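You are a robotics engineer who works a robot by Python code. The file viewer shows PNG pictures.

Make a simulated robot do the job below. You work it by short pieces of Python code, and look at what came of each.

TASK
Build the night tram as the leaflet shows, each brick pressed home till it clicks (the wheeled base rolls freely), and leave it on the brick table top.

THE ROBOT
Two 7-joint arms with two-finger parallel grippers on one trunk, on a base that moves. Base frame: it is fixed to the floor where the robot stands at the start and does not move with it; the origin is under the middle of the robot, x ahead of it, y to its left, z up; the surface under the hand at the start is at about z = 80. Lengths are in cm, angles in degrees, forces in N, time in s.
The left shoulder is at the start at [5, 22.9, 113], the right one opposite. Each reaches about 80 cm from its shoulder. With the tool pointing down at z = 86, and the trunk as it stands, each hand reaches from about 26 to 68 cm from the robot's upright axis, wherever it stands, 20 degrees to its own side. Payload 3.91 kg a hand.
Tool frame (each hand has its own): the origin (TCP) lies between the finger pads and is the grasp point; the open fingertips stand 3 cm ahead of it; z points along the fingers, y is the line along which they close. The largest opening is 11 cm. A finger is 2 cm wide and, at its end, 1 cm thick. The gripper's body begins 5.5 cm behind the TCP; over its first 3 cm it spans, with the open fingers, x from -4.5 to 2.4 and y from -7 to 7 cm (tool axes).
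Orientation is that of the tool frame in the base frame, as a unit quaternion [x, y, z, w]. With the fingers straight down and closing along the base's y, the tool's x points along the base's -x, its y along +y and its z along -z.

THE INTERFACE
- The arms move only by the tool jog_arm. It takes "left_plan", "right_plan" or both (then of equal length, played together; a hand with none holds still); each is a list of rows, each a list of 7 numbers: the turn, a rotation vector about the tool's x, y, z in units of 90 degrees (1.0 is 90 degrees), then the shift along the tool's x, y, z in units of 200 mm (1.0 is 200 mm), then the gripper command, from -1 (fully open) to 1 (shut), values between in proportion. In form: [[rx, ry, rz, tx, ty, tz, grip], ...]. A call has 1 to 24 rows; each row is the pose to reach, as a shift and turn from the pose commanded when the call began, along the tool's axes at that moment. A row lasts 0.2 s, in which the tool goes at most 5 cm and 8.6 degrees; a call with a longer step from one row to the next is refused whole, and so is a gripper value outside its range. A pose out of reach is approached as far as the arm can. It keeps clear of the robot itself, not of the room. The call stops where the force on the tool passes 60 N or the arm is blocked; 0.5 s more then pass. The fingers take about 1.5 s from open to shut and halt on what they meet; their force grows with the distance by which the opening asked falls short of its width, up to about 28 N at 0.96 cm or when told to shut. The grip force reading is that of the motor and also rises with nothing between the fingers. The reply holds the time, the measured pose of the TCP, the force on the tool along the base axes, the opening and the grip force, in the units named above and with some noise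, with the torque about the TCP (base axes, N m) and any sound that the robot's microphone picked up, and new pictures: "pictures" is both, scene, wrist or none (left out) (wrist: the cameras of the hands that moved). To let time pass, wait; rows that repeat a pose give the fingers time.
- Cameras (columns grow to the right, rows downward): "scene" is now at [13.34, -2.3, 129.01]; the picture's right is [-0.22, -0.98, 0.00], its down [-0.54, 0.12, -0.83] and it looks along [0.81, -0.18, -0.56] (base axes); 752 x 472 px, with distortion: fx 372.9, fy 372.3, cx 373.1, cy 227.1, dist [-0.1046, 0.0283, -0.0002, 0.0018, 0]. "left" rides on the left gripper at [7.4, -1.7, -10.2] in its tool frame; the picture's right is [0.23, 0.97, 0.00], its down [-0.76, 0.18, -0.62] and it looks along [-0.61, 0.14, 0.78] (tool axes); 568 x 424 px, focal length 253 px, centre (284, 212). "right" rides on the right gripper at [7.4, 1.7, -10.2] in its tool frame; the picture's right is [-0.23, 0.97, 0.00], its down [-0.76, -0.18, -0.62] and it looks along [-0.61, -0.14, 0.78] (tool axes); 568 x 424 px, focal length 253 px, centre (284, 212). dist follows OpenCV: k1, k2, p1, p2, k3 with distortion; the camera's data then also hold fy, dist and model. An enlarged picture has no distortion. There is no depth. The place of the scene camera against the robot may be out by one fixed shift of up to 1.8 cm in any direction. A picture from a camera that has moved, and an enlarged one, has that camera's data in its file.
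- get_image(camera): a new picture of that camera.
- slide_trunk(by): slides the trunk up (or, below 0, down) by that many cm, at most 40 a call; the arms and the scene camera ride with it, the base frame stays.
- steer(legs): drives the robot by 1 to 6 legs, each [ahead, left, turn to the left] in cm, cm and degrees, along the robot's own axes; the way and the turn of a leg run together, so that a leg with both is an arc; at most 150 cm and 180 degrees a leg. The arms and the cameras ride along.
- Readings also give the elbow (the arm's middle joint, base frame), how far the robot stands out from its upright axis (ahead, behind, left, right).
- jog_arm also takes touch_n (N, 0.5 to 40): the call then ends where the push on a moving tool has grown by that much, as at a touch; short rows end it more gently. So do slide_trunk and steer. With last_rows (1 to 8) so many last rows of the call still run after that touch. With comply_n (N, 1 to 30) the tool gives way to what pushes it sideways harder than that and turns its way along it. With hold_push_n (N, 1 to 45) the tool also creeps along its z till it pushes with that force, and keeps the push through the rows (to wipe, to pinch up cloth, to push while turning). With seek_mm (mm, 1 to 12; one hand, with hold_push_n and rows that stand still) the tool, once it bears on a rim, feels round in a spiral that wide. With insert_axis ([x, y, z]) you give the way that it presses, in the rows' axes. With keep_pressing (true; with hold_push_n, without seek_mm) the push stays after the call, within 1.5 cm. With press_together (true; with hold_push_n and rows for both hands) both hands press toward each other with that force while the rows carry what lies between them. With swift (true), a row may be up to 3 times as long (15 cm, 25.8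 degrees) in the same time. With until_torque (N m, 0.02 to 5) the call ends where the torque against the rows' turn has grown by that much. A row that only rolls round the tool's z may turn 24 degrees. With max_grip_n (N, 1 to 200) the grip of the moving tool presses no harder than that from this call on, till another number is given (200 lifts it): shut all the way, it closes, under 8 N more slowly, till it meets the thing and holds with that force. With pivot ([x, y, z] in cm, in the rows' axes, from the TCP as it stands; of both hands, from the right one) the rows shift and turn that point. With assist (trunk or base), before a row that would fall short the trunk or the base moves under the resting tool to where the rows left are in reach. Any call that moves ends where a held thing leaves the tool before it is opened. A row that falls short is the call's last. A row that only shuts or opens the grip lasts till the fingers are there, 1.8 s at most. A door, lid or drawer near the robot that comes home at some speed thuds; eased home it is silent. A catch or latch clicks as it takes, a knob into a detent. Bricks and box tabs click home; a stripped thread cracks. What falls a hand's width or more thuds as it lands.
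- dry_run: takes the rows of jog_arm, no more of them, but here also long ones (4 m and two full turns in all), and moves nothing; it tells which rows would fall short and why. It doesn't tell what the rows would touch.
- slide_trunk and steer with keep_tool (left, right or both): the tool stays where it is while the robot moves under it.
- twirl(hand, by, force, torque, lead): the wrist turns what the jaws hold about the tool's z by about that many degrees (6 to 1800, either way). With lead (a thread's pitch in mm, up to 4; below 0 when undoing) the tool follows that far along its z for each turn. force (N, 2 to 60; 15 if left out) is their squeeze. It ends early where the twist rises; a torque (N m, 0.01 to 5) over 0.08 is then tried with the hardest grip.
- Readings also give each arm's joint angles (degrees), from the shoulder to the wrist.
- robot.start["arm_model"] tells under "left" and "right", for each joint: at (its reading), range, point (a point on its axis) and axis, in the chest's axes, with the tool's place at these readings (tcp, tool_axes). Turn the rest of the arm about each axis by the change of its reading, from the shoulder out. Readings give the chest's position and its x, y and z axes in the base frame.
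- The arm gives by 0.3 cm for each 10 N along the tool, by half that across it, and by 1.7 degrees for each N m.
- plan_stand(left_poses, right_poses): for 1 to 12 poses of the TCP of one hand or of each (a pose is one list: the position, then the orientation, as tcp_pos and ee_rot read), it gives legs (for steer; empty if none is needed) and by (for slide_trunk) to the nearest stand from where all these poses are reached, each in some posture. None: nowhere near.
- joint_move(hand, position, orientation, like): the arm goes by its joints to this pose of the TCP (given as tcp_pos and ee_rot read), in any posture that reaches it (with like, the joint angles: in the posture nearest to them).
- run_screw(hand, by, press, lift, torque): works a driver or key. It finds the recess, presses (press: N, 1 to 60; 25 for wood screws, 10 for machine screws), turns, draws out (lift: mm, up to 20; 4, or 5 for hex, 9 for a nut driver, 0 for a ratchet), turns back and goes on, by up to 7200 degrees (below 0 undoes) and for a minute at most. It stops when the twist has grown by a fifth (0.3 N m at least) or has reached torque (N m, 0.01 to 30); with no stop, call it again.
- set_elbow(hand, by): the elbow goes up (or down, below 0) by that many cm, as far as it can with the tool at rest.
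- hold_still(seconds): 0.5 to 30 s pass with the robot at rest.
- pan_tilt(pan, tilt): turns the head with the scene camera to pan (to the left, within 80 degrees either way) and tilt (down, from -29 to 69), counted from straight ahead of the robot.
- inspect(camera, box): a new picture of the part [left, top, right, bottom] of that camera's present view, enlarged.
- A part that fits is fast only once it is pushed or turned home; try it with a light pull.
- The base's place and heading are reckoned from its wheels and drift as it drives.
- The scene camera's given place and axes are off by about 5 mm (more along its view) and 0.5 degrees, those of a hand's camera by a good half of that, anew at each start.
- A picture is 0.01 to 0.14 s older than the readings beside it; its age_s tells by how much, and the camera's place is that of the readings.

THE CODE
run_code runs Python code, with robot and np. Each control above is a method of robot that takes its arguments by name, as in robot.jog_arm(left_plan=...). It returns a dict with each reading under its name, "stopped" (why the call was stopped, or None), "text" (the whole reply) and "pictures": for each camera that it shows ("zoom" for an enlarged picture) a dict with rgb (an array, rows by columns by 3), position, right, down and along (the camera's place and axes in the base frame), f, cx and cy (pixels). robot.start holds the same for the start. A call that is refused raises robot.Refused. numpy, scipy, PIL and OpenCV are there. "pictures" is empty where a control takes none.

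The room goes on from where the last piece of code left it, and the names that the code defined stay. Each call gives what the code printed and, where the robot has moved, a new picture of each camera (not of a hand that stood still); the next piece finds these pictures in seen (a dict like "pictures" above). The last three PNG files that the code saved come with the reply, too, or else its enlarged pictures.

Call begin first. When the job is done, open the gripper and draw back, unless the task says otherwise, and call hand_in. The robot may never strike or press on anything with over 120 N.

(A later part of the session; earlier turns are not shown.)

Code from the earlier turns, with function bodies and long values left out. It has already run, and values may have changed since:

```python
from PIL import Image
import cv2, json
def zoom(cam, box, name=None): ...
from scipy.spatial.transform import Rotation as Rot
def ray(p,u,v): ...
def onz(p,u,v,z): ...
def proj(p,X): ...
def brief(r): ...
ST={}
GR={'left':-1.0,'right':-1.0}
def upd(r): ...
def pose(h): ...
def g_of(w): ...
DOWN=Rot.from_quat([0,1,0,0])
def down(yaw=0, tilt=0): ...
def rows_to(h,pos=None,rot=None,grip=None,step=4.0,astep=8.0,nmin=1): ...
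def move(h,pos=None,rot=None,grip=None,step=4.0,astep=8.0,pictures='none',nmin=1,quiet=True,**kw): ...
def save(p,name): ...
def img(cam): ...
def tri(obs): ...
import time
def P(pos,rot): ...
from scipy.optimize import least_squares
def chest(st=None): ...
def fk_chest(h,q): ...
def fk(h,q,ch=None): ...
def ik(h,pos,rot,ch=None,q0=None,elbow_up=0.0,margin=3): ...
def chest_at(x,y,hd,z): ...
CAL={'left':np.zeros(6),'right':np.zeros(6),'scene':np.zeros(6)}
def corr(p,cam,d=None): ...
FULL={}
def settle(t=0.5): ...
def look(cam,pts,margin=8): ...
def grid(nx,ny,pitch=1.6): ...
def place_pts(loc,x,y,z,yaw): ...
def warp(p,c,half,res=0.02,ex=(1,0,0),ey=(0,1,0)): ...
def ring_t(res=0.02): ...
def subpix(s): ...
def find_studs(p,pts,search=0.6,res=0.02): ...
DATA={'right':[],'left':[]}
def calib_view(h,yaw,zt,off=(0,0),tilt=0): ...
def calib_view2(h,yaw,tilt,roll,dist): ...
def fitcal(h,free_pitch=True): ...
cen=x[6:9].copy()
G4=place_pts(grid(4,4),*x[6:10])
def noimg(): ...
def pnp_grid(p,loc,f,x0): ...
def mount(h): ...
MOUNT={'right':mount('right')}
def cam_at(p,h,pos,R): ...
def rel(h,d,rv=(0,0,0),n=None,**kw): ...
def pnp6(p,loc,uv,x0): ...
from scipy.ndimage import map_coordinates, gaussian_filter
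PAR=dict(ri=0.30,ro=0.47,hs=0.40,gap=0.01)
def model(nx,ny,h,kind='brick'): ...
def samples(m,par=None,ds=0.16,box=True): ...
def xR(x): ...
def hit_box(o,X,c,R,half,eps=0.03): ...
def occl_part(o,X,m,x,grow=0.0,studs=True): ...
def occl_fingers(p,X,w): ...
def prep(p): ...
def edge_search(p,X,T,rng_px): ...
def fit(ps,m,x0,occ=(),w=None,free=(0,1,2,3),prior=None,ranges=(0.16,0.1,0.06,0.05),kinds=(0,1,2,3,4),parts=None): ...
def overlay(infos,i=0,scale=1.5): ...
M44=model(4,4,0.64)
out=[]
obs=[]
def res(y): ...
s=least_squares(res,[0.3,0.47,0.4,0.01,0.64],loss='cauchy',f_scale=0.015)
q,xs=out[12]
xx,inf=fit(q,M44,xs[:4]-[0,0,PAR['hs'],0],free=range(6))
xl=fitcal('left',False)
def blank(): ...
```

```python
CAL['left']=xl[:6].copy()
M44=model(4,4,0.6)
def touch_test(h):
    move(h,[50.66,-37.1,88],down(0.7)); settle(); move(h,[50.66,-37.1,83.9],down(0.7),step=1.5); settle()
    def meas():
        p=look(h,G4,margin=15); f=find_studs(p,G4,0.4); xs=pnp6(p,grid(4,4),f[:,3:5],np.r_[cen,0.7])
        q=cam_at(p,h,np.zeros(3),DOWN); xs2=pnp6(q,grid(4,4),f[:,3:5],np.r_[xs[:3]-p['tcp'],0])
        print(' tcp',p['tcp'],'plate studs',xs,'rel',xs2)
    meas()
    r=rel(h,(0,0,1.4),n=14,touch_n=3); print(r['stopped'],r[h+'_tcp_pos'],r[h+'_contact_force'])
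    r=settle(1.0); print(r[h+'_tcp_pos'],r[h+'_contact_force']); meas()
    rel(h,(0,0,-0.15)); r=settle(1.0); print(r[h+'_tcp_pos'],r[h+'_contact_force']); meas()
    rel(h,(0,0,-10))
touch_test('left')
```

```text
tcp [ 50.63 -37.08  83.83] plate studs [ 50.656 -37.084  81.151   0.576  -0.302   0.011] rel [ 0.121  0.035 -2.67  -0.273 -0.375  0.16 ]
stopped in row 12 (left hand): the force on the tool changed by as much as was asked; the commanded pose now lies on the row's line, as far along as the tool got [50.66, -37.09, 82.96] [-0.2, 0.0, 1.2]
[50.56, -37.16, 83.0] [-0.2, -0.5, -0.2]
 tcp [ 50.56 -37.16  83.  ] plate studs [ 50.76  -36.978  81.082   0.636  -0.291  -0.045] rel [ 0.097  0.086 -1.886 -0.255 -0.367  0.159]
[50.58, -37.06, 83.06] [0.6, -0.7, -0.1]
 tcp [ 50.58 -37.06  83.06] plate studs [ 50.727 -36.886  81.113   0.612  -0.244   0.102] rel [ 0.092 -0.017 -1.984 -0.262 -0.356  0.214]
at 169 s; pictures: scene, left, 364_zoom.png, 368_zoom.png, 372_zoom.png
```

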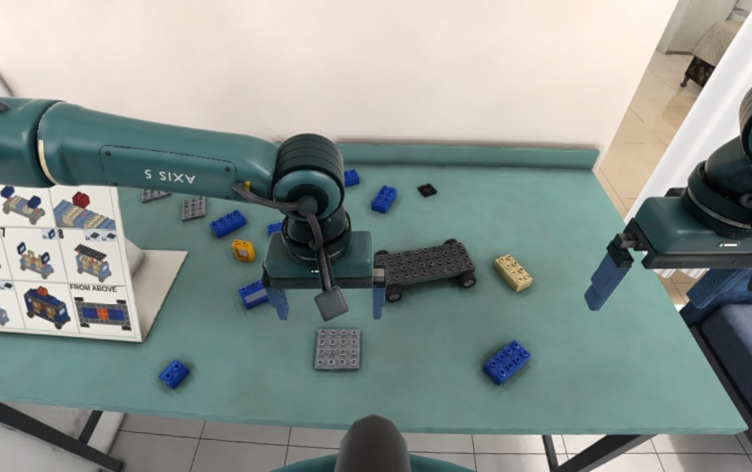

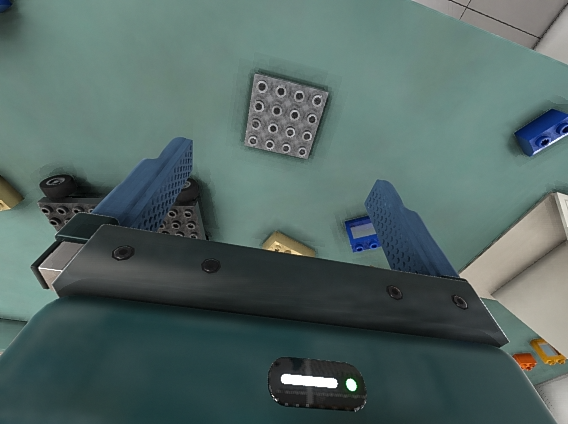

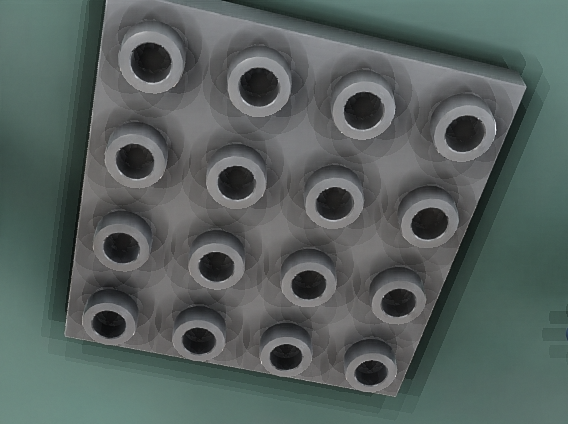

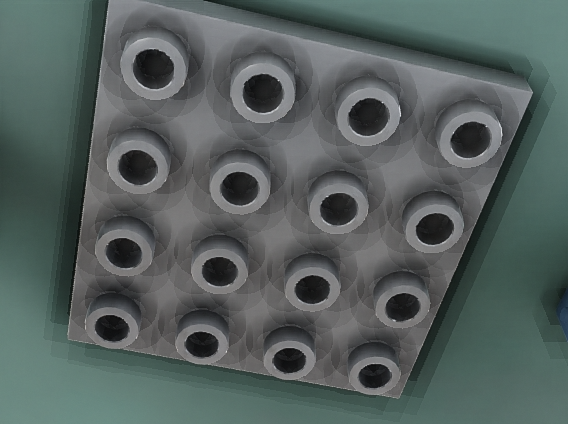

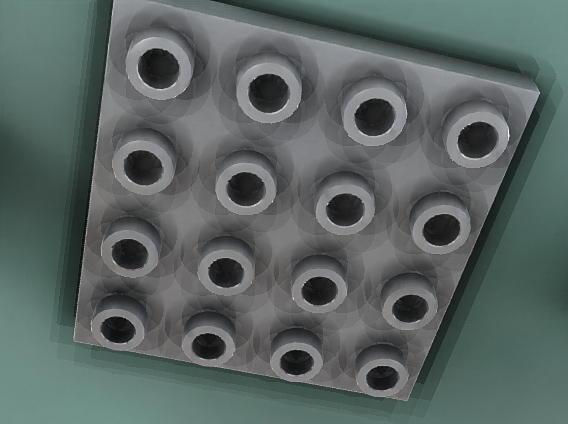

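```python
move('left',[46,-25,104],down(0)); move('left',[40,-8,106],down(0))
move('right',[50,-42,96],down(0))
touch_test('right')
move('right',[46,-72,104],down(0)); blank()
```

```text
left at [ 39.75  -8.19 105.86] err 0.34 cm 0.4 deg F [0.4 0.2 0.1]
 tcp [ 50.69 -37.15  83.68] plate studs [ 50.538 -37.152  80.883   0.73    0.452  -0.474] rel [-0.134 -0.021 -2.751 -0.002  0.548 -0.506]
stopped in row 9 (right hand): the force on the tool changed by as much as was asked; the commanded pose now lies on the row's line, as far along as the tool got [50.81, -37.17, 83.01] [-0.2, -0.6, 0.5]
[50.81, -37.17, 83.02] [-0.1, -0.3, 0.1]
 tcp [ 50.81 -37.17  83.02] plate studs [ 50.581 -37.176  80.945   0.762   0.476  -0.394] rel [-0.228 -0.108 -2.029 -0.01   0.492 -0.493]
[50.9, -37.07, 83.17] [-0.7, 0.3, 0.2]
 tcp [ 50.9  -37.07  83.17] plate studs [ 50.582 -37.217  80.924   0.768   0.372  -0.459] rel [-0.228 -0.104 -2.133  0.018  0.584 -0.504]
right at [ 45.9  -71.68 104.16] err 0.37 cm 0.3 deg F [-0.1 -1.1  0.2]
at 187 s; pictures: scene, right, left
```

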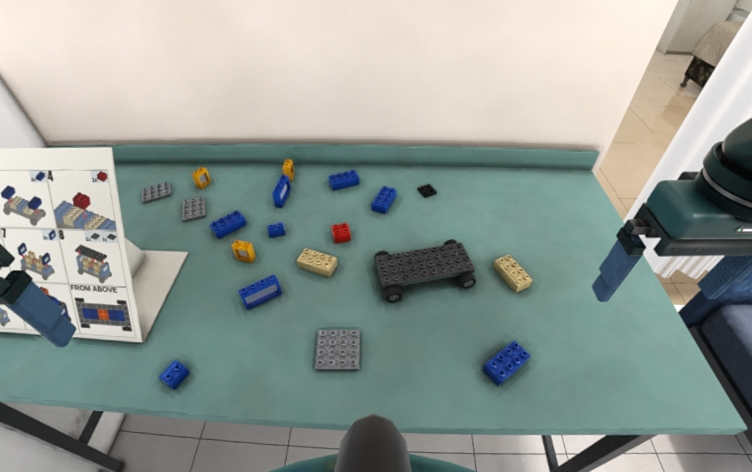

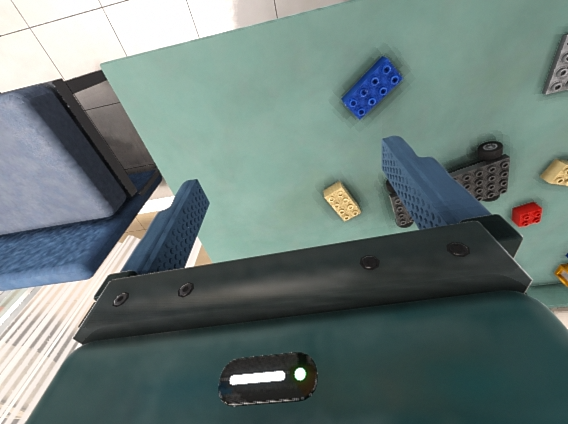

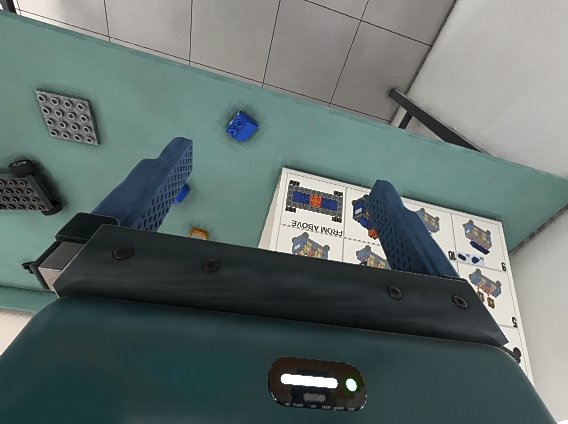

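```python
def refine(h):
    per=[]
    for p,f in DATA[h]:
        q=corr(p['raw'],h); xs=pnp6(q,grid(4,4),f[:,3:5],np.r_[cen,0.7]); x0=xs.copy(); x0[2]-=PAR['hs']
        xx,inf=fit(q,M44,x0,free=range(6),kinds=(0,1,2))
        A=np.stack([q['right'],q['down'],q['along']],1)
        per.append((p['raw'],A.T@(xx[:3]-q['position']),Rot.from_matrix(A).inv()*xR(xx)))
    def res(x,show=False):
        out=[]
        for raw,t,R in per:
            q=corr(raw,h,x[:6]); A=np.stack([q['right'],q['down'],q['along']],1)
            out.append(np.r_[(q['position']+A@t-x[6:9])/0.08,(Rot.from_matrix(A)*R*Rot.from_euler('z',-x[9],degrees=True)).as_rotvec(degrees=True)/0.12])
        if show: print((np.array(out)*[.08,.08,.08,.12,.12,.12]).round(2))
        return np.r_[np.concatenate(out),(x[8]-80.58)/0.03]
    s=least_squares(res,np.r_[CAL[h],cen-[0,0,0.43],0.7]); print(h,s.x,'was',CAL[h]); res(s.x,True); return s.x
xr=refine('right'); xl=refine('left')
```

```text
right [ -0.206   0.012  -0.369   0.162  -0.183   0.159  50.638 -37.124  80.583   0.747] was [-0.35  -0.071 -0.387 -0.02   0.12   0.377]
[[ 0.06 -0.08  0.1   0.01  0.13 -0.08]
 [-0.03  0.    0.02  0.    0.03 -0.  ]
 [-0.06 -0.07  0.07 -0.08  0.1  -0.03]
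 [ 0.09  0.05  0.08  0.09 -0.    0.07]
 [ 0.07 -0.03  0.05 -0.09 -0.12  0.03]
 [ 0.05  0.08  0.03  0.06 -0.01 -0.02]
 [-0.03 -0.04 -0.05 -0.08 -0.01 -0.02]
 [-0.05  0.02  0.02  0.08  0.03 -0.05]
 [ 0.03  0.07  0.02  0.08 -0.1   0.  ]
 [-0.05 -0.06 -0.16  0.03 -0.08 -0.11]
 [-0.08  0.07  0.04  0.01 -0.07  0.07]
 [-0.01  0.09  0.   -0.02 -0.16  0.  ]
 [ 0.04 -0.1  -0.02 -0.05 -0.07  0.07]
 [ 0.02  0.04  0.02 -0.14 -0.04 -0.  ]
 [-0.01 -0.05 -0.04 -0.02 -0.01 -0.  ]
 [-0.08 -0.   -0.04  0.01 -0.23  0.04]
 [ 0.02 -0.01 -0.12 -0.03  0.    0.03]]
left [ -0.116  -0.026  -0.365   0.041   0.     -0.101  50.705 -37.051  80.589   0.857] was [ 0.033  0.146 -0.436  0.294 -0.397 -0.081]
[[ 0.09 -0.01 -0.06  0.09  0.06  0.1 ]
 [ 0.03  0.01 -0.06 -0.04  0.01 -0.01]
 [-0.03 -0.03  0.02 -0.1   0.05 -0.01]
 [ 0.02  0.02 -0.05  0.03  0.02 -0.09]
 [-0.06  0.02  0.07 -0.    0.04 -0.01]
 [-0.04  0.04  0.06  0.11 -0.1  -0.05]
 [-0.07  0.04  0.02 -0.05  0.03 -0.  ]
 [ 0.08  0.04 -0.04  0.11 -0.13 -0.02]
 [ 0.08 -0.03 -0.04  0.03 -0.07  0.03]
 [-0.06  0.05 -0.03  0.08 -0.16  0.02]
 [-0.   -0.08 -0.05  0.02 -0.01  0.01]
 [ 0.05 -0.03  0.08 -0.03  0.04  0.07]
 [ 0.03 -0.   -0.01  0.1   0.01  0.  ]
 [-0.14 -0.03  0.06  0.11 -0.16 -0.03]
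 [ 0.04 -0.    0.09 -0.02 -0.07  0.  ]]
at 187 s; pictures: none, as the robot has not moved
```

```python
CAL['right']=xr[:6].copy(); CAL['left']=xl[:6].copy()
ZT=80.0
B24=model(4,2,1.92); B22=model(2,2,1.92); W2=model(2,1,3.84); W4=model(4,1,3.84); P34=model(4,3,0.6); P22=model(2,2,0.6); SL=model(2,2,1.92,'slope'); BASE=model(10,4,0.6)
def coarse(p,m,x0,rad=1.2,yaws=None,step=0.08,w=None,occ=(),zs=(0,),kinds=(0,1,2,3,4)):
    ims=prep(p); sc=p['f']/np.linalg.norm(np.array(x0[:3])-p['position']); sg=max(0.5,0.035*sc)
    gx=[gaussian_filter(i,sg,order=(0,1)) for i in ims]; gy=[gaussian_filter(i,sg,order=(1,0)) for i in ims]
    Jxx=sum(a*a for a in gx);Jyy=sum(a*a for a in gy);Jxy=sum(a*b for a,b in zip(gx,gy))
    L,T,K=samples(m,ds=0.3); k=np.isin(K,kinds)&((K>1)|(np.arange(len(K))%2==0)); L,T=L[k],T[k]
    H,W=Jxx.shape; best=(-1,None)
    g=np.arange(-rad,rad+1e-6,step); D=np.array([[a,b,0] for a in g for b in g])
    for dz in zs:
      for yaw in (yaws if yaws is not None else range(0,360 if m['kind']=='slope' else 180,3)):
        x=np.r_[x0[0],x0[1],x0[2]+dz,yaw]; R=xR(x); X=R.apply(L)+x[:3]; hid=occl_part(p['position'],X,m,x)
        for mm,xx in occ: hid|=occl_part(p['position'],X,mm,xx,0.1)
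        if w is not None: hid|=occl_fingers(p,X,w)
        X=X[~hid]; 
        if len(X)<10: continue
        uv=proj(p,X); t=proj(p,X+R.apply(T[~hid])*0.01)-uv; t/=np.linalg.norm(t,axis=1,keepdims=True); nx_,ny_=-t[:,1],t[:,0]
        Ja=(proj(p,X+[0.1,0,0])-uv)*10; Jb=(proj(p,X+[0,0.1,0])-uv)*10
        Q=uv[None]+D[:,0,None,None]*Ja[None]+D[:,1,None,None]*Jb[None]
        u=np.clip(Q[...,0].astype(int),0,W-1); v=np.clip(Q[...,1].astype(int),0,H-1)
        en=Jxx[v,u]*nx_**2+2*Jxy[v,u]*nx_*ny_+Jyy[v,u]*ny_**2; et=Jxx[v,u]+Jyy[v,u]-en
        s=(np.maximum(en-et,0)**0.25).mean(1); i=s.argmax()
        if s[i]>best[0]: best=(s[i],np.r_[x[:3]+D[i],yaw])
    return best[1]
def corners(m,x,pad=0.3):
    X=m['nx']*0.8+pad;Y=m['ny']*0.8+pad
    return xR(x).apply([[a*X,b*Y,c] for a in(-1,1) for b in(-1,1) for c in(0.45,-m['h'])])+x[:3]
def ball(c,r,dz=1): return np.array(c[:3])+np.array([[a*r,b*r,k*dz] for a in(-1,1) for b in(-1,1) for k in(-1,1)])
S=seen['scene']
p=look('scene',ball([50.65,-37.1,80.6],6),4); x0=coarse(p,M44,[50.65,-37.1,80.6],rad=2,yaws=range(-6,7,2)); xx,inf=fit(p,M44,x0,free=range(6)); print(xx,inf['inl'])
```

```text
[ 50.689 -37.554  79.93    0.479  -0.416   0.266] 0.9462486002239642
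at 187 s; pictures: 396_zoom.png
```

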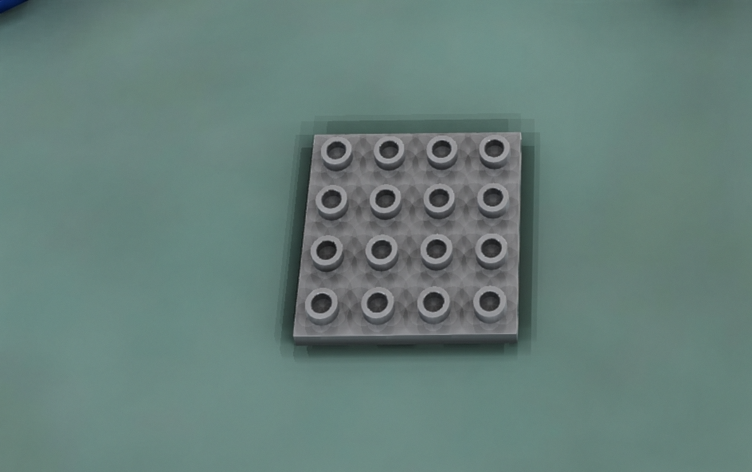

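```python
A=np.stack([p['right'],p['down'],p['along']],1); t=A.T@(xx[:3]-p['position']); Rr=Rot.from_matrix(A).inv()*xR(xx)
def res(d):
    q=corr(p['raw'],'scene',d); B=np.stack([q['right'],q['down'],q['along']],1)
    return np.r_[(q['position']+B@t-[50.66,-37.1,80.59])/0.05,(Rot.from_matrix(B)*Rr*Rot.from_euler('z',-0.8,degrees=True)).as_rotvec(degrees=True)/0.15,d[:3]/1.0,d[3:]/0.5]
CAL['scene']=least_squares(res,np.zeros(6)).x; print(CAL['scene'])
Sc=corr(S,'scene')
PARTS={}
lst=dict(blueA=(B24,507,358),blueB=(B24,384,197),blueC=(B24,344,178),blueD=(B24,228,221),tanA=(B24,317,259),tanB=(B24,513,270),red=(B22,341,230),
 yw1=(W2,242,245),yw2=(W2,289,162),yw3=(W2,200,171),bw1=(W4,258,284),bw2=(W4,281,184),slA=(SL,174,371),slB=(SL,276,226),p44=(M44,338,348),pl2=(P34,193,207),pl3=(P34,157,191),black=(P22,427,189))
tiles=[]
for n,(m,u,v) in lst.items():
    c=onz(Sc,u,v,ZT+m['h']); p=look('scene',ball(c,m['nx']*0.8+1.5,2.5),2)
    x0=coarse(p,m,c,rad=1.4); xx,inf=fit(p,m,x0,free=(0,1,3)); PARTS[n]=[m,xx[:4]]; print(n,xx[:4],round(inf['inl'],2))
    o=overlay(inf,scale=1); uv=proj(p,corners(m,xx,0.6)); l,t_=np.maximum(uv.min(0).astype(int),0); r_,b=uv.max(0).astype(int)
    tiles.append(cv2.resize(o[t_:b,l:r_],(200,170),interpolation=cv2.INTER_AREA))
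save(np.vstack([np.hstack(tiles[i:i+6]) for i in(0,6,12)]),'a.png')
```

```text
[ 0.028 -0.208 -0.516  0.241 -0.48   0.064]
blueA [ 48.082 -61.706  81.92  125.548] 0.82
blueB [ 84.312 -44.553  81.92  156.712] 0.87
blueC [ 91.1   -35.625  81.92  111.484] 0.82
blueD [ 76.981 -13.136  81.92  131.748] 0.81
tanA [ 67.145 -32.297  81.92   68.645] 0.87
tanB [ 64.576 -66.659  81.92   24.84 ] 0.87
red [ 74.49  -36.137  81.92   13.289] 0.86
yw1 [ 68.873 -18.685  83.84   76.046] 0.82
yw2 [ 93.559 -22.843  83.84   -0.177] 0.82
yw3 [ 91.098  -2.963  83.84  156.939] 0.65
bw1 [ 59.908 -23.745  83.84  122.712] 0.67
bw2 [ 86.14  -22.607  83.84  172.812] 0.74
slA [ 46.05  -13.234  81.92   60.295] 0.83
slB [ 76.01  -23.132  81.92   17.125] 0.8
p44 [ 50.659 -37.102  80.6     0.784] 0.95
pl2 [82.44  -3.723 80.6   19.038] 0.91
pl3 [ 88.194   7.497  80.6   116.2  ] 0.83
black [ 88.213 -54.065  80.6    26.427] 0.95
at 187 s; pictures: a.png
```

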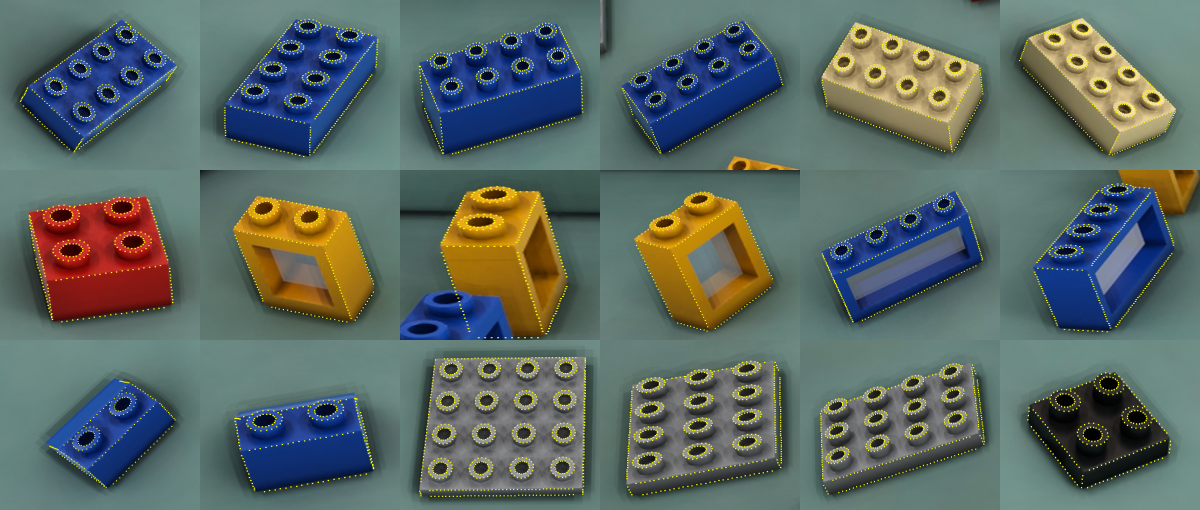

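```python
r=upd(robot.steer(legs=[[8,-5,0]])); print(r['stopped'],r['robot x, y, heading'],r['stands out'])
r=upd(robot.pan_tilt(pan=0,tilt=48))
cb=onz(Sc,425,262,82.6); print(cb)
move('right',[cb[0],cb[1]-4,97],down(-73)); settle()
pb=look('right',ball(cb,9),2); save(pb,'a.png')
move('right',[cb[0]+4,cb[1],93],down(17,25)); settle()
pb2=look('right',ball(cb,9),2); save(pb2,'b.png')
```

```text
None [19.79, -47.86, -0.2] [38.6, 29.5, 60.2, 58.5]
[ 65.921 -51.297  82.6  ]
right at [ 65.7  -54.99  96.88] err 0.40 cm 0.2 deg F [-0.2 -0.7  0.1]
at 196 s; pictures: scene, right, left, a.png, b.png
```

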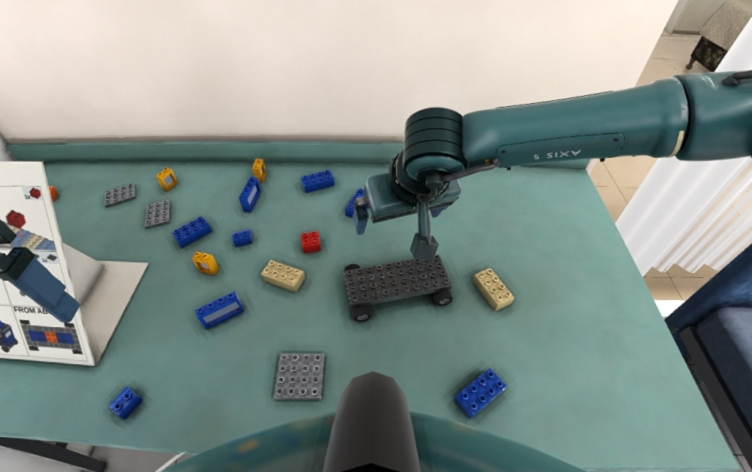

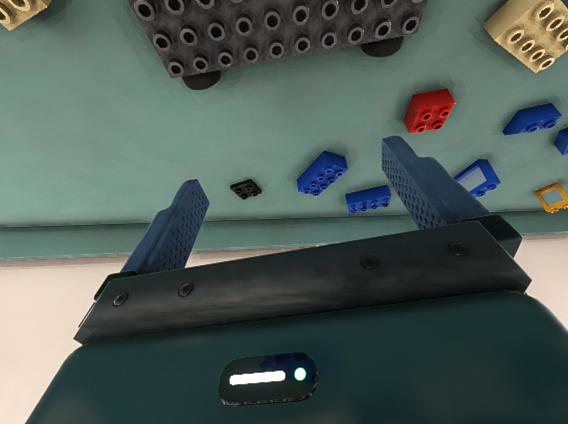

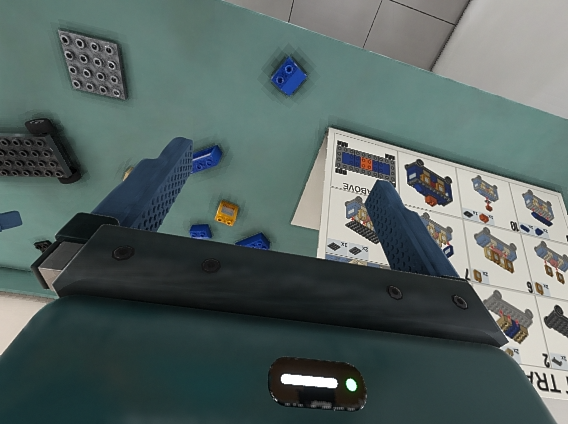

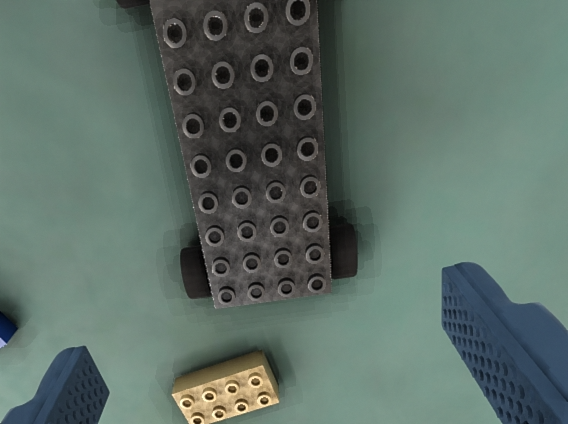

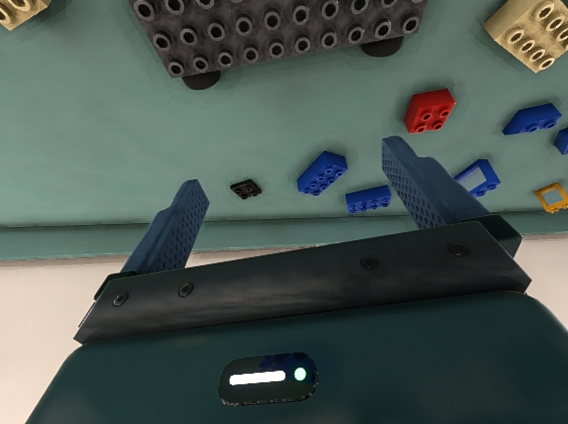

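```python
ps=look('scene',ball(cb,10,2),2)
x0=coarse(ps,BASE,[cb[0],cb[1],82.4],rad=2.0,yaws=range(100,115,1),zs=(0,),kinds=(0,1,2)); xs_,inf=fit(ps,BASE,x0,kinds=(0,1,2)); print(xs_,inf['inl']); save(overlay(inf),'a.png')
x0=coarse(pb,BASE,xs_,rad=0.8,yaws=[xs_[3]-1,xs_[3],xs_[3]+1],zs=(-0.4,-0.2,0,0.2,0.4),kinds=(0,1,2)); xb,inf=fit(pb,BASE,x0,kinds=(0,1,2),free=range(6)); print(xb,inf['inl']); save(overlay(inf),'b.png')
```

```text
[ 65.252 -51.205  83.198 102.178   0.      0.   ] 0.8820678513731826
[ 65.205 -51.234  83.13  102.194   0.127  -0.282] 0.6893617021276596
at 196 s; pictures: a.png, b.png
```

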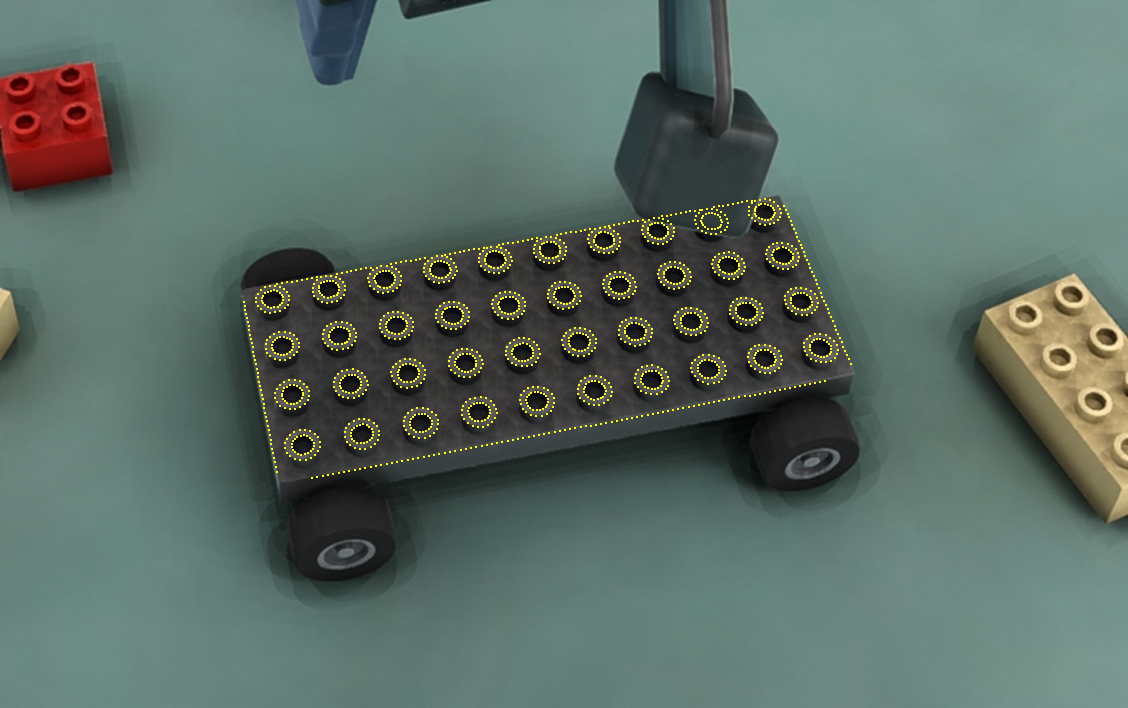

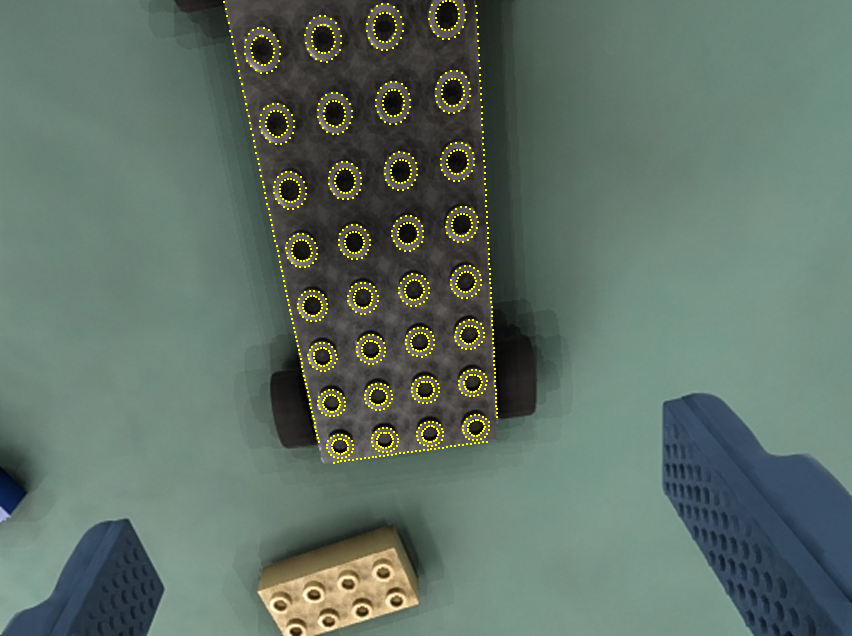

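```python
TRAM=dict(x=np.array([65.22,-51.22,83.15,102.2,0,0]),parts=[(BASE,(0,0,0),0)],names=['base'])
for u,v in[(347/1.5,553/1.5),(811/1.5,462/1.5)]:
    for zz in(81.3,81.5): print(zz,xR(xs_).inv().apply(onz(ps,u,v,zz)-xs_[:3]))
GW={'left':11.0,'right':11.0}
def width(h): return ST[h+'_grip_width']
def grip(h,w=None,**kw):
    GR[h]=1.0 if w is None else g_of(w)
    r=upd(robot.jog_arm(**{h+'_plan':[[0,0,0,0,0,0,GR[h]]]*2},pictures='none',**kw))
    return r
def snap(h,pts,margin=4,wait=0.5):
    if wait: settle(wait)
    tcp,R=pose(h); cur=cam_at(dict(FULL[h]),h,tcp,R)
    uv=proj(cur,pts); l,t=np.maximum(uv.min(0)-margin,0); r_,b=np.minimum(uv.max(0)+margin,[568,424])
    p=robot.inspect(camera=h,box=[int(l),int(t),int(np.ceil(r_)),int(np.ceil(b))])['pictures']['zoom']
    return cam_at(p,h,tcp,R)
def others(name,c,rad=9):
    return [(m,x) for n,(m,x) in PARTS.items() if n!=name and np.linalg.norm(x[:2]-c[:2])<rad]
def locate(h,name,rad=1.0,dyaw=6,show=None,free=(0,1,2,3)):
    m,x=PARTS[name]; p=snap(h,corners(m,x,0.5+rad)); w=width(h); oc=others(name,x)
    x0=np.r_[x[:2],ZT+m['h'],x[3]]
    if rad>0.15: x0=coarse(p,m,x0,rad=rad,yaws=np.arange(x[3]-dyaw,x[3]+dyaw+.1,2),w=w,occ=oc)
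    xx,inf=fit(p,m,x0,w=w,occ=oc,free=free,prior=(9,9,0.15,99,9,9))
    print(' ',name,xx[:4],'moved',(xx[:4]-x[:4]).round(2),'inl %.2f'%inf['inl'])
    if show: save(overlay(inf,scale=1),show)
    PARTS[name][1]=xx[:4].copy(); return xx,inf
def yaw_of(R): 
    y=R.apply([0,1,0]); return np.degrees(np.arctan2(y[1],y[0]))-90
def near_yaw(a,ref,period=180): return ref+((a-ref+period/2)%period)-period/2
def turn_move(h,pos,psi,cur_psi=None,tilt=0,**kw):
    """move with the heading changing through the unwrapped angle (never the long way round joint 7)"""
    p0,R0=pose(h); c=cur_yaw(h); n=int(np.ceil(abs(psi-c)/150)) or 1
    for i in range(1,n+1): r=move(h,p0+(np.array(pos)-p0)*i/n,down(c+(psi-c)*i/n,tilt),**kw)
    return r
def cur_yaw(h):
    hd=ST['robot x, y, heading'][2]
    return near_yaw(yaw_of(pose(h)[1]),hd+(-130 if h=='right' else 130),360)
def hover(h,name,psi,zc=None,open_w=None,axis='x'):
    m,x=PARTS[name]; wd=(m['nx'] if axis=='x' else m['ny'])*1.6
    ps_=near_yaw(x[3]-(90 if axis=='x' else 0),psi); z=zc or 89.5
    p0,R0=pose(h)
    if p0[2]<z: move(h,[p0[0],p0[1],z])
    turn_move(h,[x[0],x[1],max(z,p0[2]-6)],ps_,grip=g_of(open_w or wd+2.4)); move(h,[x[0],x[1],z],down(ps_))
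    return ps_
move('right',[60,-58,97],down(0))
print(hover('right','blueA',0))
xx,inf=locate('right','blueA',show='a.png')
```

```text
81.3 [ 6.464  4.513 -1.898]
81.5 [ 6.479  4.621 -1.698]
81.3 [-6.535  4.489 -1.898]
81.5 [-6.469  4.597 -1.698]
35.547992079170825
  blueA [ 48.071 -61.723  81.773 125.426] moved [-0.01 -0.02 -0.15 -0.12] inl 0.99
at 199 s; pictures: scene, right, a.png
```

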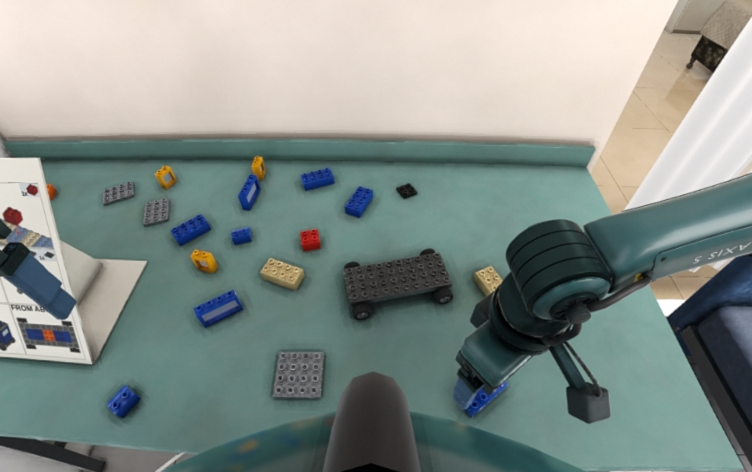

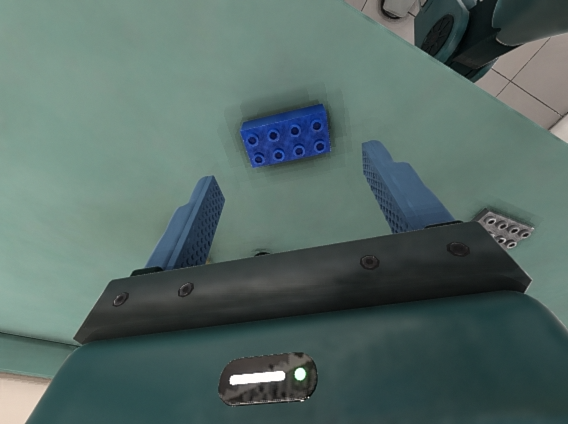

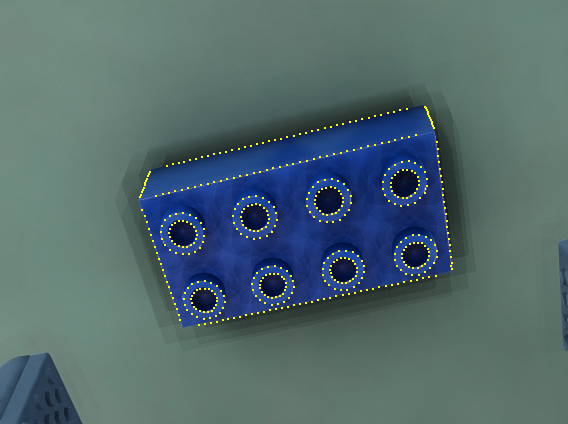

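```python
HELD={'left':None,'right':None}
def to_tool(p,x): # part pose -> tool frame
    return p['R'].inv().apply(x[:3]-p['tcp']), p['R'].inv()*xR(x)
def as_x(pos,R):
    e=R.as_euler('xyz',degrees=True); return np.r_[pos,e[2],e[0],e[1]]
def held_x(h,tcp=None,R=None):
    if tcp is None: tcp,R=pose(h)
    H=HELD[h]; return as_x(tcp+R.apply(H['t']),R*H['R'])
def fit_held(h,p,ranges=(0.2,0.1,0.06,0.05),occ=(),tilt_prior=3.0):
    H=HELD[h]; x0=held_x(h,p['tcp'],p['R'])
    xx,inf=fit(p,H['m'],x0,w=width(h)+0.1,free=range(6),prior=(1,1,0.3,10,tilt_prior,tilt_prior),ranges=ranges,occ=occ)
    H['t'],H['R']=to_tool(p,xx); return xx,inf
def show_held(h,inf):
    H=HELD[h]; x=as_x(DOWN.apply(H['t']),DOWN*H['R']); print('  held in hand',x.round(2),'inl %.2f'%inf['inl'],'w',width(h),'Fg',ST[h+'_finger_force'])
def grasp(h,name,psi,axis='x',tip=0.55,lift=6,show='a.png',off=0.0,**kw):
    m,x=PARTS[name]
    def tgt(xx):
        ps_=near_yaw(xx[3]-(90 if axis=='x' else 0),psi); R=down(ps_)
        return np.r_[xx[:2],xx[2]-m['h']+tip+3]+R.apply([off,0,0]),R
    pos,R=tgt(x); pos[2]=ZT+tip+3
    up=max(1.0,m['h']+0.43+0.6-tip)
    move(h,pos+[0,0,up],R,step=2)
    xx,inf=locate(h,name,rad=0.3,dyaw=2); pos,R=tgt(xx)
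    move(h,pos+[0,0,up],R); r=move(h,pos+[0,0,0.6],R,step=0.6,touch_n=4)
    if r['stopped']: raise RuntimeError('touched on the way down')
    xx,inf=locate(h,name,rad=0,dyaw=0); pos,R=tgt(xx)
    r=move(h,pos,R,step=0.2,touch_n=4)
    if r['stopped']: print('touch at the end'); rel(h,(0,0,-0.08))
    r=grip(h,None,**kw); print('  grip',r[h+'_grip_width'],r[h+'_finger_force'],r[h+'_contact_force'])
    HELD[h]=dict(name=name,m=m,t=R.inv().apply(xx[:3]-pos),R=R.inv()*xR(xx))
    rel(h,(0,0,-1.0),n=3); rel(h,(0,0,1.0-lift),n=max(2,int(lift/2)))
    del PARTS[name]
    p=snap(h,corners(m,held_x(h),0.7)); xx,inf=fit_held(h,p,ranges=(0.3,0.15,0.08,0.05)); show_held(h,inf)
    if show: save(overlay(inf,scale=1),show)
grasp('right','blueA',35)
```

```text
blueA [ 48.01  -61.93   81.759 125.492] moved [-0.06 -0.21 -0.01  0.07] inl 0.98
  blueA [ 48.184 -61.856  81.755 125.477] moved [ 0.17  0.07 -0.   -0.01] inl 0.60
  grip 6.26 27.8 [-0.5, -0.1, -0.1]
  held in hand [-0.17 -0.02 -1.6  90.03 -0.58  0.39] inl 0.89 w 6.26 Fg 27.9
at 208 s; pictures: scene, right, a.png
```

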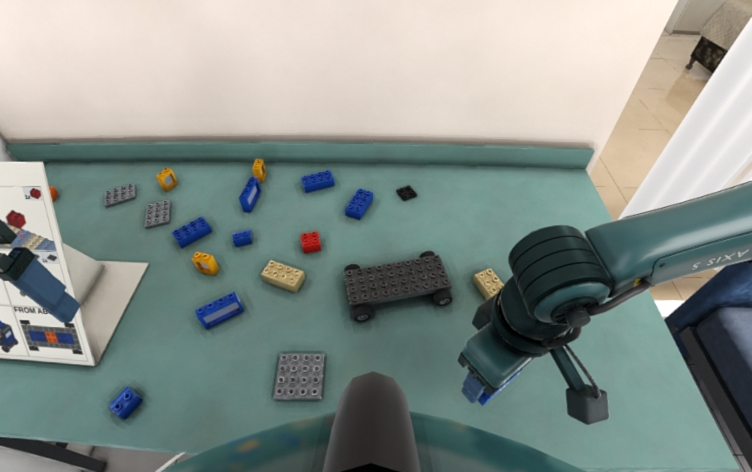

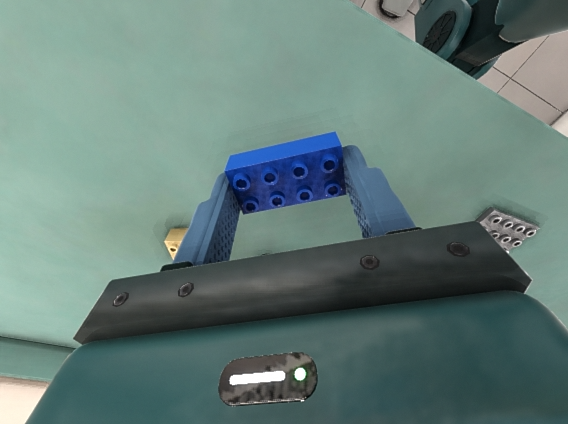

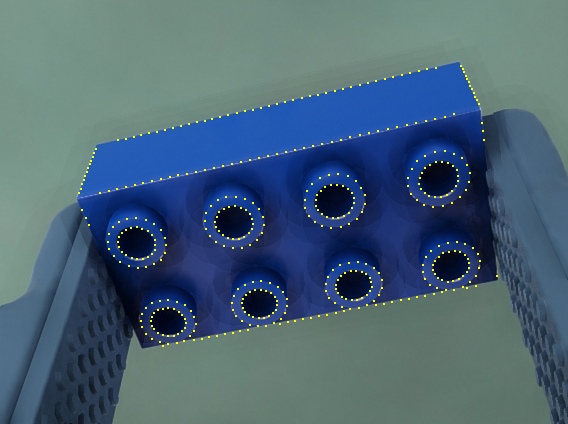

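```python
def tram_pts(lp,ru=6.5,rv=3.6):
    x=TRAM['x']; u0=max(-8.3,lp[0]-ru); u1=min(8.3,lp[0]+ru)
    top=max([q[1][2] for q in TRAM['parts']])
    return xR(x).apply([[a,b*rv,c] for a in(u0,u1) for b in(-1,1) for c in(max(0,top-4),top+0.4)])+x[:3]
def fit_tram(p,h=None,ranges=(0.25,0.12,0.07,0.05),search=0):
    occ=[(HELD[h]['m'],held_x(h,p['tcp'],p['R']))] if h and HELD[h] else []
    w=width(h)+0.1 if h else None; x0=TRAM['x'].copy()
    best=None
    for du in ([0] if not search else search):
        xs=x0.copy(); xs[:3]+=xR(x0).apply([du,0,0])
        x1,inf=fit(p,None,xs,parts=TRAM['parts'],occ=occ,w=w,free=(0,1,2,3),prior=(9,9,0.2,30,1,1),ranges=ranges[:2],kinds=(0,1,2,4))
        if best is None or inf['inl']>best[1]['inl']: best=(x1,inf)
    xx,inf=fit(p,None,best[0],parts=TRAM['parts'],occ=occ,w=w,free=range(6),prior=(9,9,0.5,30,0.7,0.7),ranges=ranges[2:],kinds=(0,1,2,4))
    return xx,inf
def tool_for(h,lp,ly,d=(0,0,0)):
    H=HELD[h]; x=TRAM['x']; Rt=xR(x)*Rot.from_euler('z',ly,degrees=True); pt=x[:3]+xR(x).apply(np.array(lp,float)+d)
    R=Rt*H['R'].inv(); return pt-R.apply(H['t']),R
def error(h,lp,ly,tcp=None,R=None):
    """bottom centre of the held part against its seat, in the tram's axes, and its turn (rx,ry,rz)"""
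    hx=held_x(h,tcp,R); x=TRAM['x']; hh=HELD[h]['m']['h']
    b=hx[:3]+xR(hx).apply([0,0,-hh]); e=xR(x).inv().apply(b-x[:3])-(np.array(lp)-[0,0,hh])
    rv=(xR(x).inv()*xR(hx)*Rot.from_euler('z',-ly,degrees=True)).as_rotvec(degrees=True)
    return e,rv
def tram_occ():
    x=TRAM['x']; return [(mm,np.r_[xR(x).apply(lp)+x[:3],x[3]+ly]) for mm,lp,ly in TRAM['parts']]
def measure(h,lp,ly,show=None,search=0,refit=True,wait=0.5):
    if wait: settle(wait)
    pts=np.vstack([tram_pts(lp),corners(HELD[h]['m'],held_x(h),0.3)])
    p=snap(h,pts,wait=0)
    if refit:
        ph=snap(h,corners(HELD[h]['m'],held_x(h),0.6),wait=0); xh,ih=fit_held(h,[ph,p][0])
    xh,ih2=fit(p,HELD[h]['m'],held_x(h),w=width(h)+0.1,free=(0,1),ranges=(0.06,))
    xx,it=fit_tram(p,h,search=search); d=xx-TRAM['x']; TRAM['x']=xx
    e,rv=error(h,lp,ly); print('  err uvz',e.round(3),'rot',rv.round(2),'| tram moved',d[:4].round(2),'inl %.2f/%d held %.2f'%(it['inl'],it['n'],ih2['inl']),'F',ST[h+'_contact_force'])
    if show: save(overlay([it,ih2],scale=1.5),show)
    return e,rv,it['inl']
def pick_ly(h,ly,psi,period=180):
    cand=[ly+k*period for k in range(int(360/period))]
    return min(cand,key=lambda a:abs(near_yaw(yaw_of(tool_for(h,(0,0,0),a)[1]),psi,360)-psi))
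def carry(h,lp,ly,psi,dz,d=(0,0),zsafe=None):
    pos,R=tool_for(h,lp,ly,(d[0],d[1],dz)); p0,R0=pose(h)
    top=TRAM['x'][2]+max(q[1][2] for q in TRAM['parts'])+0.43
    below=HELD[h]['t'][2]+HELD[h]['m']['h']
    z=zsafe or max(pos[2]+1.5,max(top,ZT+4.3)+max(below,3)+2.0)
    if p0[2]<z-0.3: move(h,[p0[0],p0[1],z])
    turn_move(h,[pos[0],pos[1],z],near_yaw(yaw_of(R),psi,360)); settle(0.5); move(h,pos,R,step=1.5)
def servo(h,lp,ly,dz,d=(0,0),tol=0.025,n=4,show='a.png',search=0,premeasured=False):
    for i in range(n):
        if not(premeasured and i==0):
            e,rv,inl=measure(h,lp,ly,show=show,search=search if i==0 else 0)
            if inl<0.45: raise RuntimeError('poor tram fit')
        else: e,rv=error(h,lp,ly)
        if np.abs(e[:2]-d).max()<tol and abs(e[2]-dz)<0.1 and abs(rv[2])<0.25 and np.abs(rv[:2]).max()<0.7: return True
        pos,R=tool_for(h,lp,ly,(d[0],d[1],dz)); r=move(h,pos,R,step=0.5,astep=1.5,nmin=2,touch_n=5)
        if r['stopped']: return False
    e,rv,inl=measure(h,lp,ly,show=show)
    return np.abs(e[:2]-d).max()<tol*1.5
h='right'; lp=(0,0,1.92); ly=pick_ly(h,90,-78); print(ly)
carry(h,lp,ly,-78,2.0)
t0=time.time(); print(servo(h,lp,ly,0.8,search=(-0.3,0,0.3))); print(time.time()-t0)
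```

```text
270
  err uvz [ 0.167 -0.113  1.905] rot [-0.34  0.16  0.14] | tram moved [-0.02  0.   -0.04 -0.14] inl 0.84/1092 held 0.90 F [-0.8, -0.7, 0.2]
  err uvz [-0.052  0.063  0.916] rot [-0.03  0.07  0.21] | tram moved [-0.05 -0.04  0.04  0.04] inl 0.85/1118 held 0.90 F [-0.6, -0.4, -0.6]
  err uvz [0.055 0.044 0.712] rot [ 0.02  0.06 -0.3 ] | tram moved [-0.07  0.04  0.1   0.08] inl 0.83/1119 held 0.91 F [0.1, 0.2, -0.6]
  err uvz [0.041 0.034 0.816] rot [0.03 0.08 0.21] | tram moved [ 0.12 -0.01 -0.15 -0.09] inl 0.84/1127 held 0.90 F [-0.2, -0.8, 0.2]
  err uvz [0.051 0.029 0.815] rot [-0.06 -0.21 -0.14] | tram moved [ 0.   -0.01 -0.01  0.1 ] inl 0.85/1126 held 0.90 F [0.4, 0.3, 1.3]
False
16.793220043182373
at 219 s; pictures: scene, right, a.png
```

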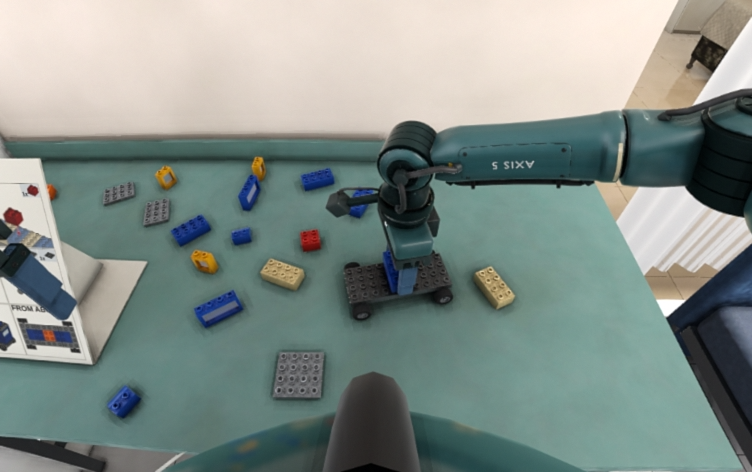

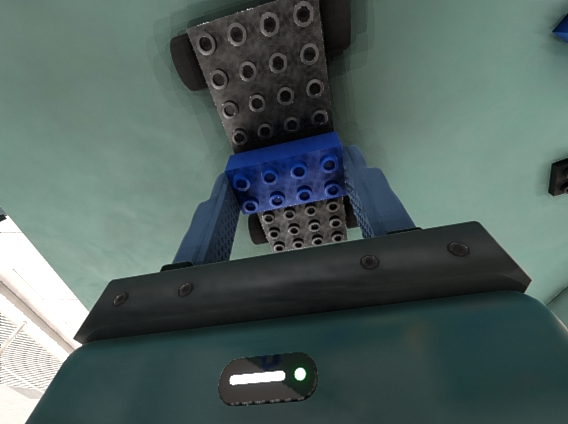

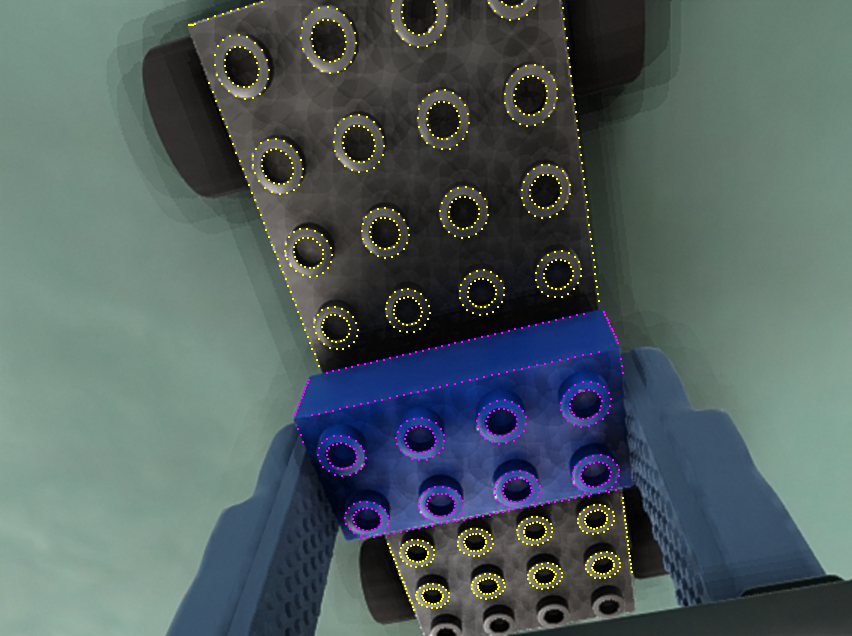

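```python
def shift(h,duvz,n=2,**kw):
    d=pose(h)[1].inv().apply(xR(TRAM['x']).apply(duvz)); return rel(h,d,n=n,**kw)
e,rv=error(h,lp,ly)
for i in range(3):
    shift(h,[-e[0],-e[1],0.62-e[2]]); e,rv,inl=measure(h,lp,ly,refit=False)
    if np.abs(e[:2]).max()<0.02: break
r=shift(h,[-e[0],-e[1],-0.8],n=16,touch_n=4); print(r['text'])
e,rv,inl=measure(h,lp,ly,show='a.png')
```

```text
err uvz [-0.061 -0.046  0.611] rot [-0.09 -0.22 -0.12] | tram moved [-0.02 -0.03  0.15 -0.02] inl 0.85/1114 held 0.90 F [-1.0, -0.5, 0.2]
  err uvz [-0.069 -0.054  0.615] rot [-0.09 -0.21 -0.14] | tram moved [ 0.   -0.    0.01  0.03] inl 0.84/1117 held 0.89 F [0.1, 0.9, -0.7]
  err uvz [0.056 0.028 0.609] rot [-0.07 -0.22 -0.14] | tram moved [ 0.    0.07 -0.08 -0.  ] inl 0.83/1103 held 0.91 F [-0.5, -0.1, 0.0]
time: 225.0
left_tcp_pos: [47.53, -13.37, 105.7]
left_ee_rot: [-0.002, 1.0, -0.002, -0.001]
left_contact_force: [-0.2, -0.6, -0.1]
left_wrist_torque: [-0.03, -0.02, 0.0]
left_grip_width: 11.0
left_finger_force: 0.1
left_joint angles: [113.4, 92.3, -95.7, 136.1, -77.4, 102.8, -134.5]
left_elbow: [25.47, 6.16, 117.75]
right_tcp_pos: [65.12, -51.41, 87.02]
right_ee_rot: [0.63, 0.777, 0.005, -0.005]
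right_contact_force: [0.5, 1.0, 0.2]
right_wrist_torque: [-0.04, -0.02, 0.0]
right_grip_width: 6.26
right_finger_force: 28.1
right_joint angles: [85.4, 18.0, -105.0, 89.6, -94.3, 72.8, -29.2]
right_elbow: [54.91, -78.53, 114.49]
right joints allow a turn about the tool's z of: [200.0, -140.0]
trunk travel left (down, up): [-39.6, 10.7]
robot x, y, heading: [19.83, -47.88, -0.2]
stands out: [51.3, 29.5, 60.2, 37.1]
chest position: [19.89, -47.68, 117.59]
chest axes: [[1.0, -0.0007, 0.0], [0.0007, 1.0, 0.0], [0.0, 0.0, 1.0]]
head pan, tilt: [0.0, 48.0]
stopped in row 10 (right hand): the force on the tool changed by as much as was asked; the commanded pose now lies on the row's line, as far along as the tool got
  err uvz [0.068 0.132 0.398] rot [-0.02 -0.22 -0.18] | tram moved [-0.02 -0.05 -0.03 -0.13] inl 0.85/1057 held 0.90 F [-0.1, 0.6, 0.6]
at 226 s; pictures: scene, right, a.png
```

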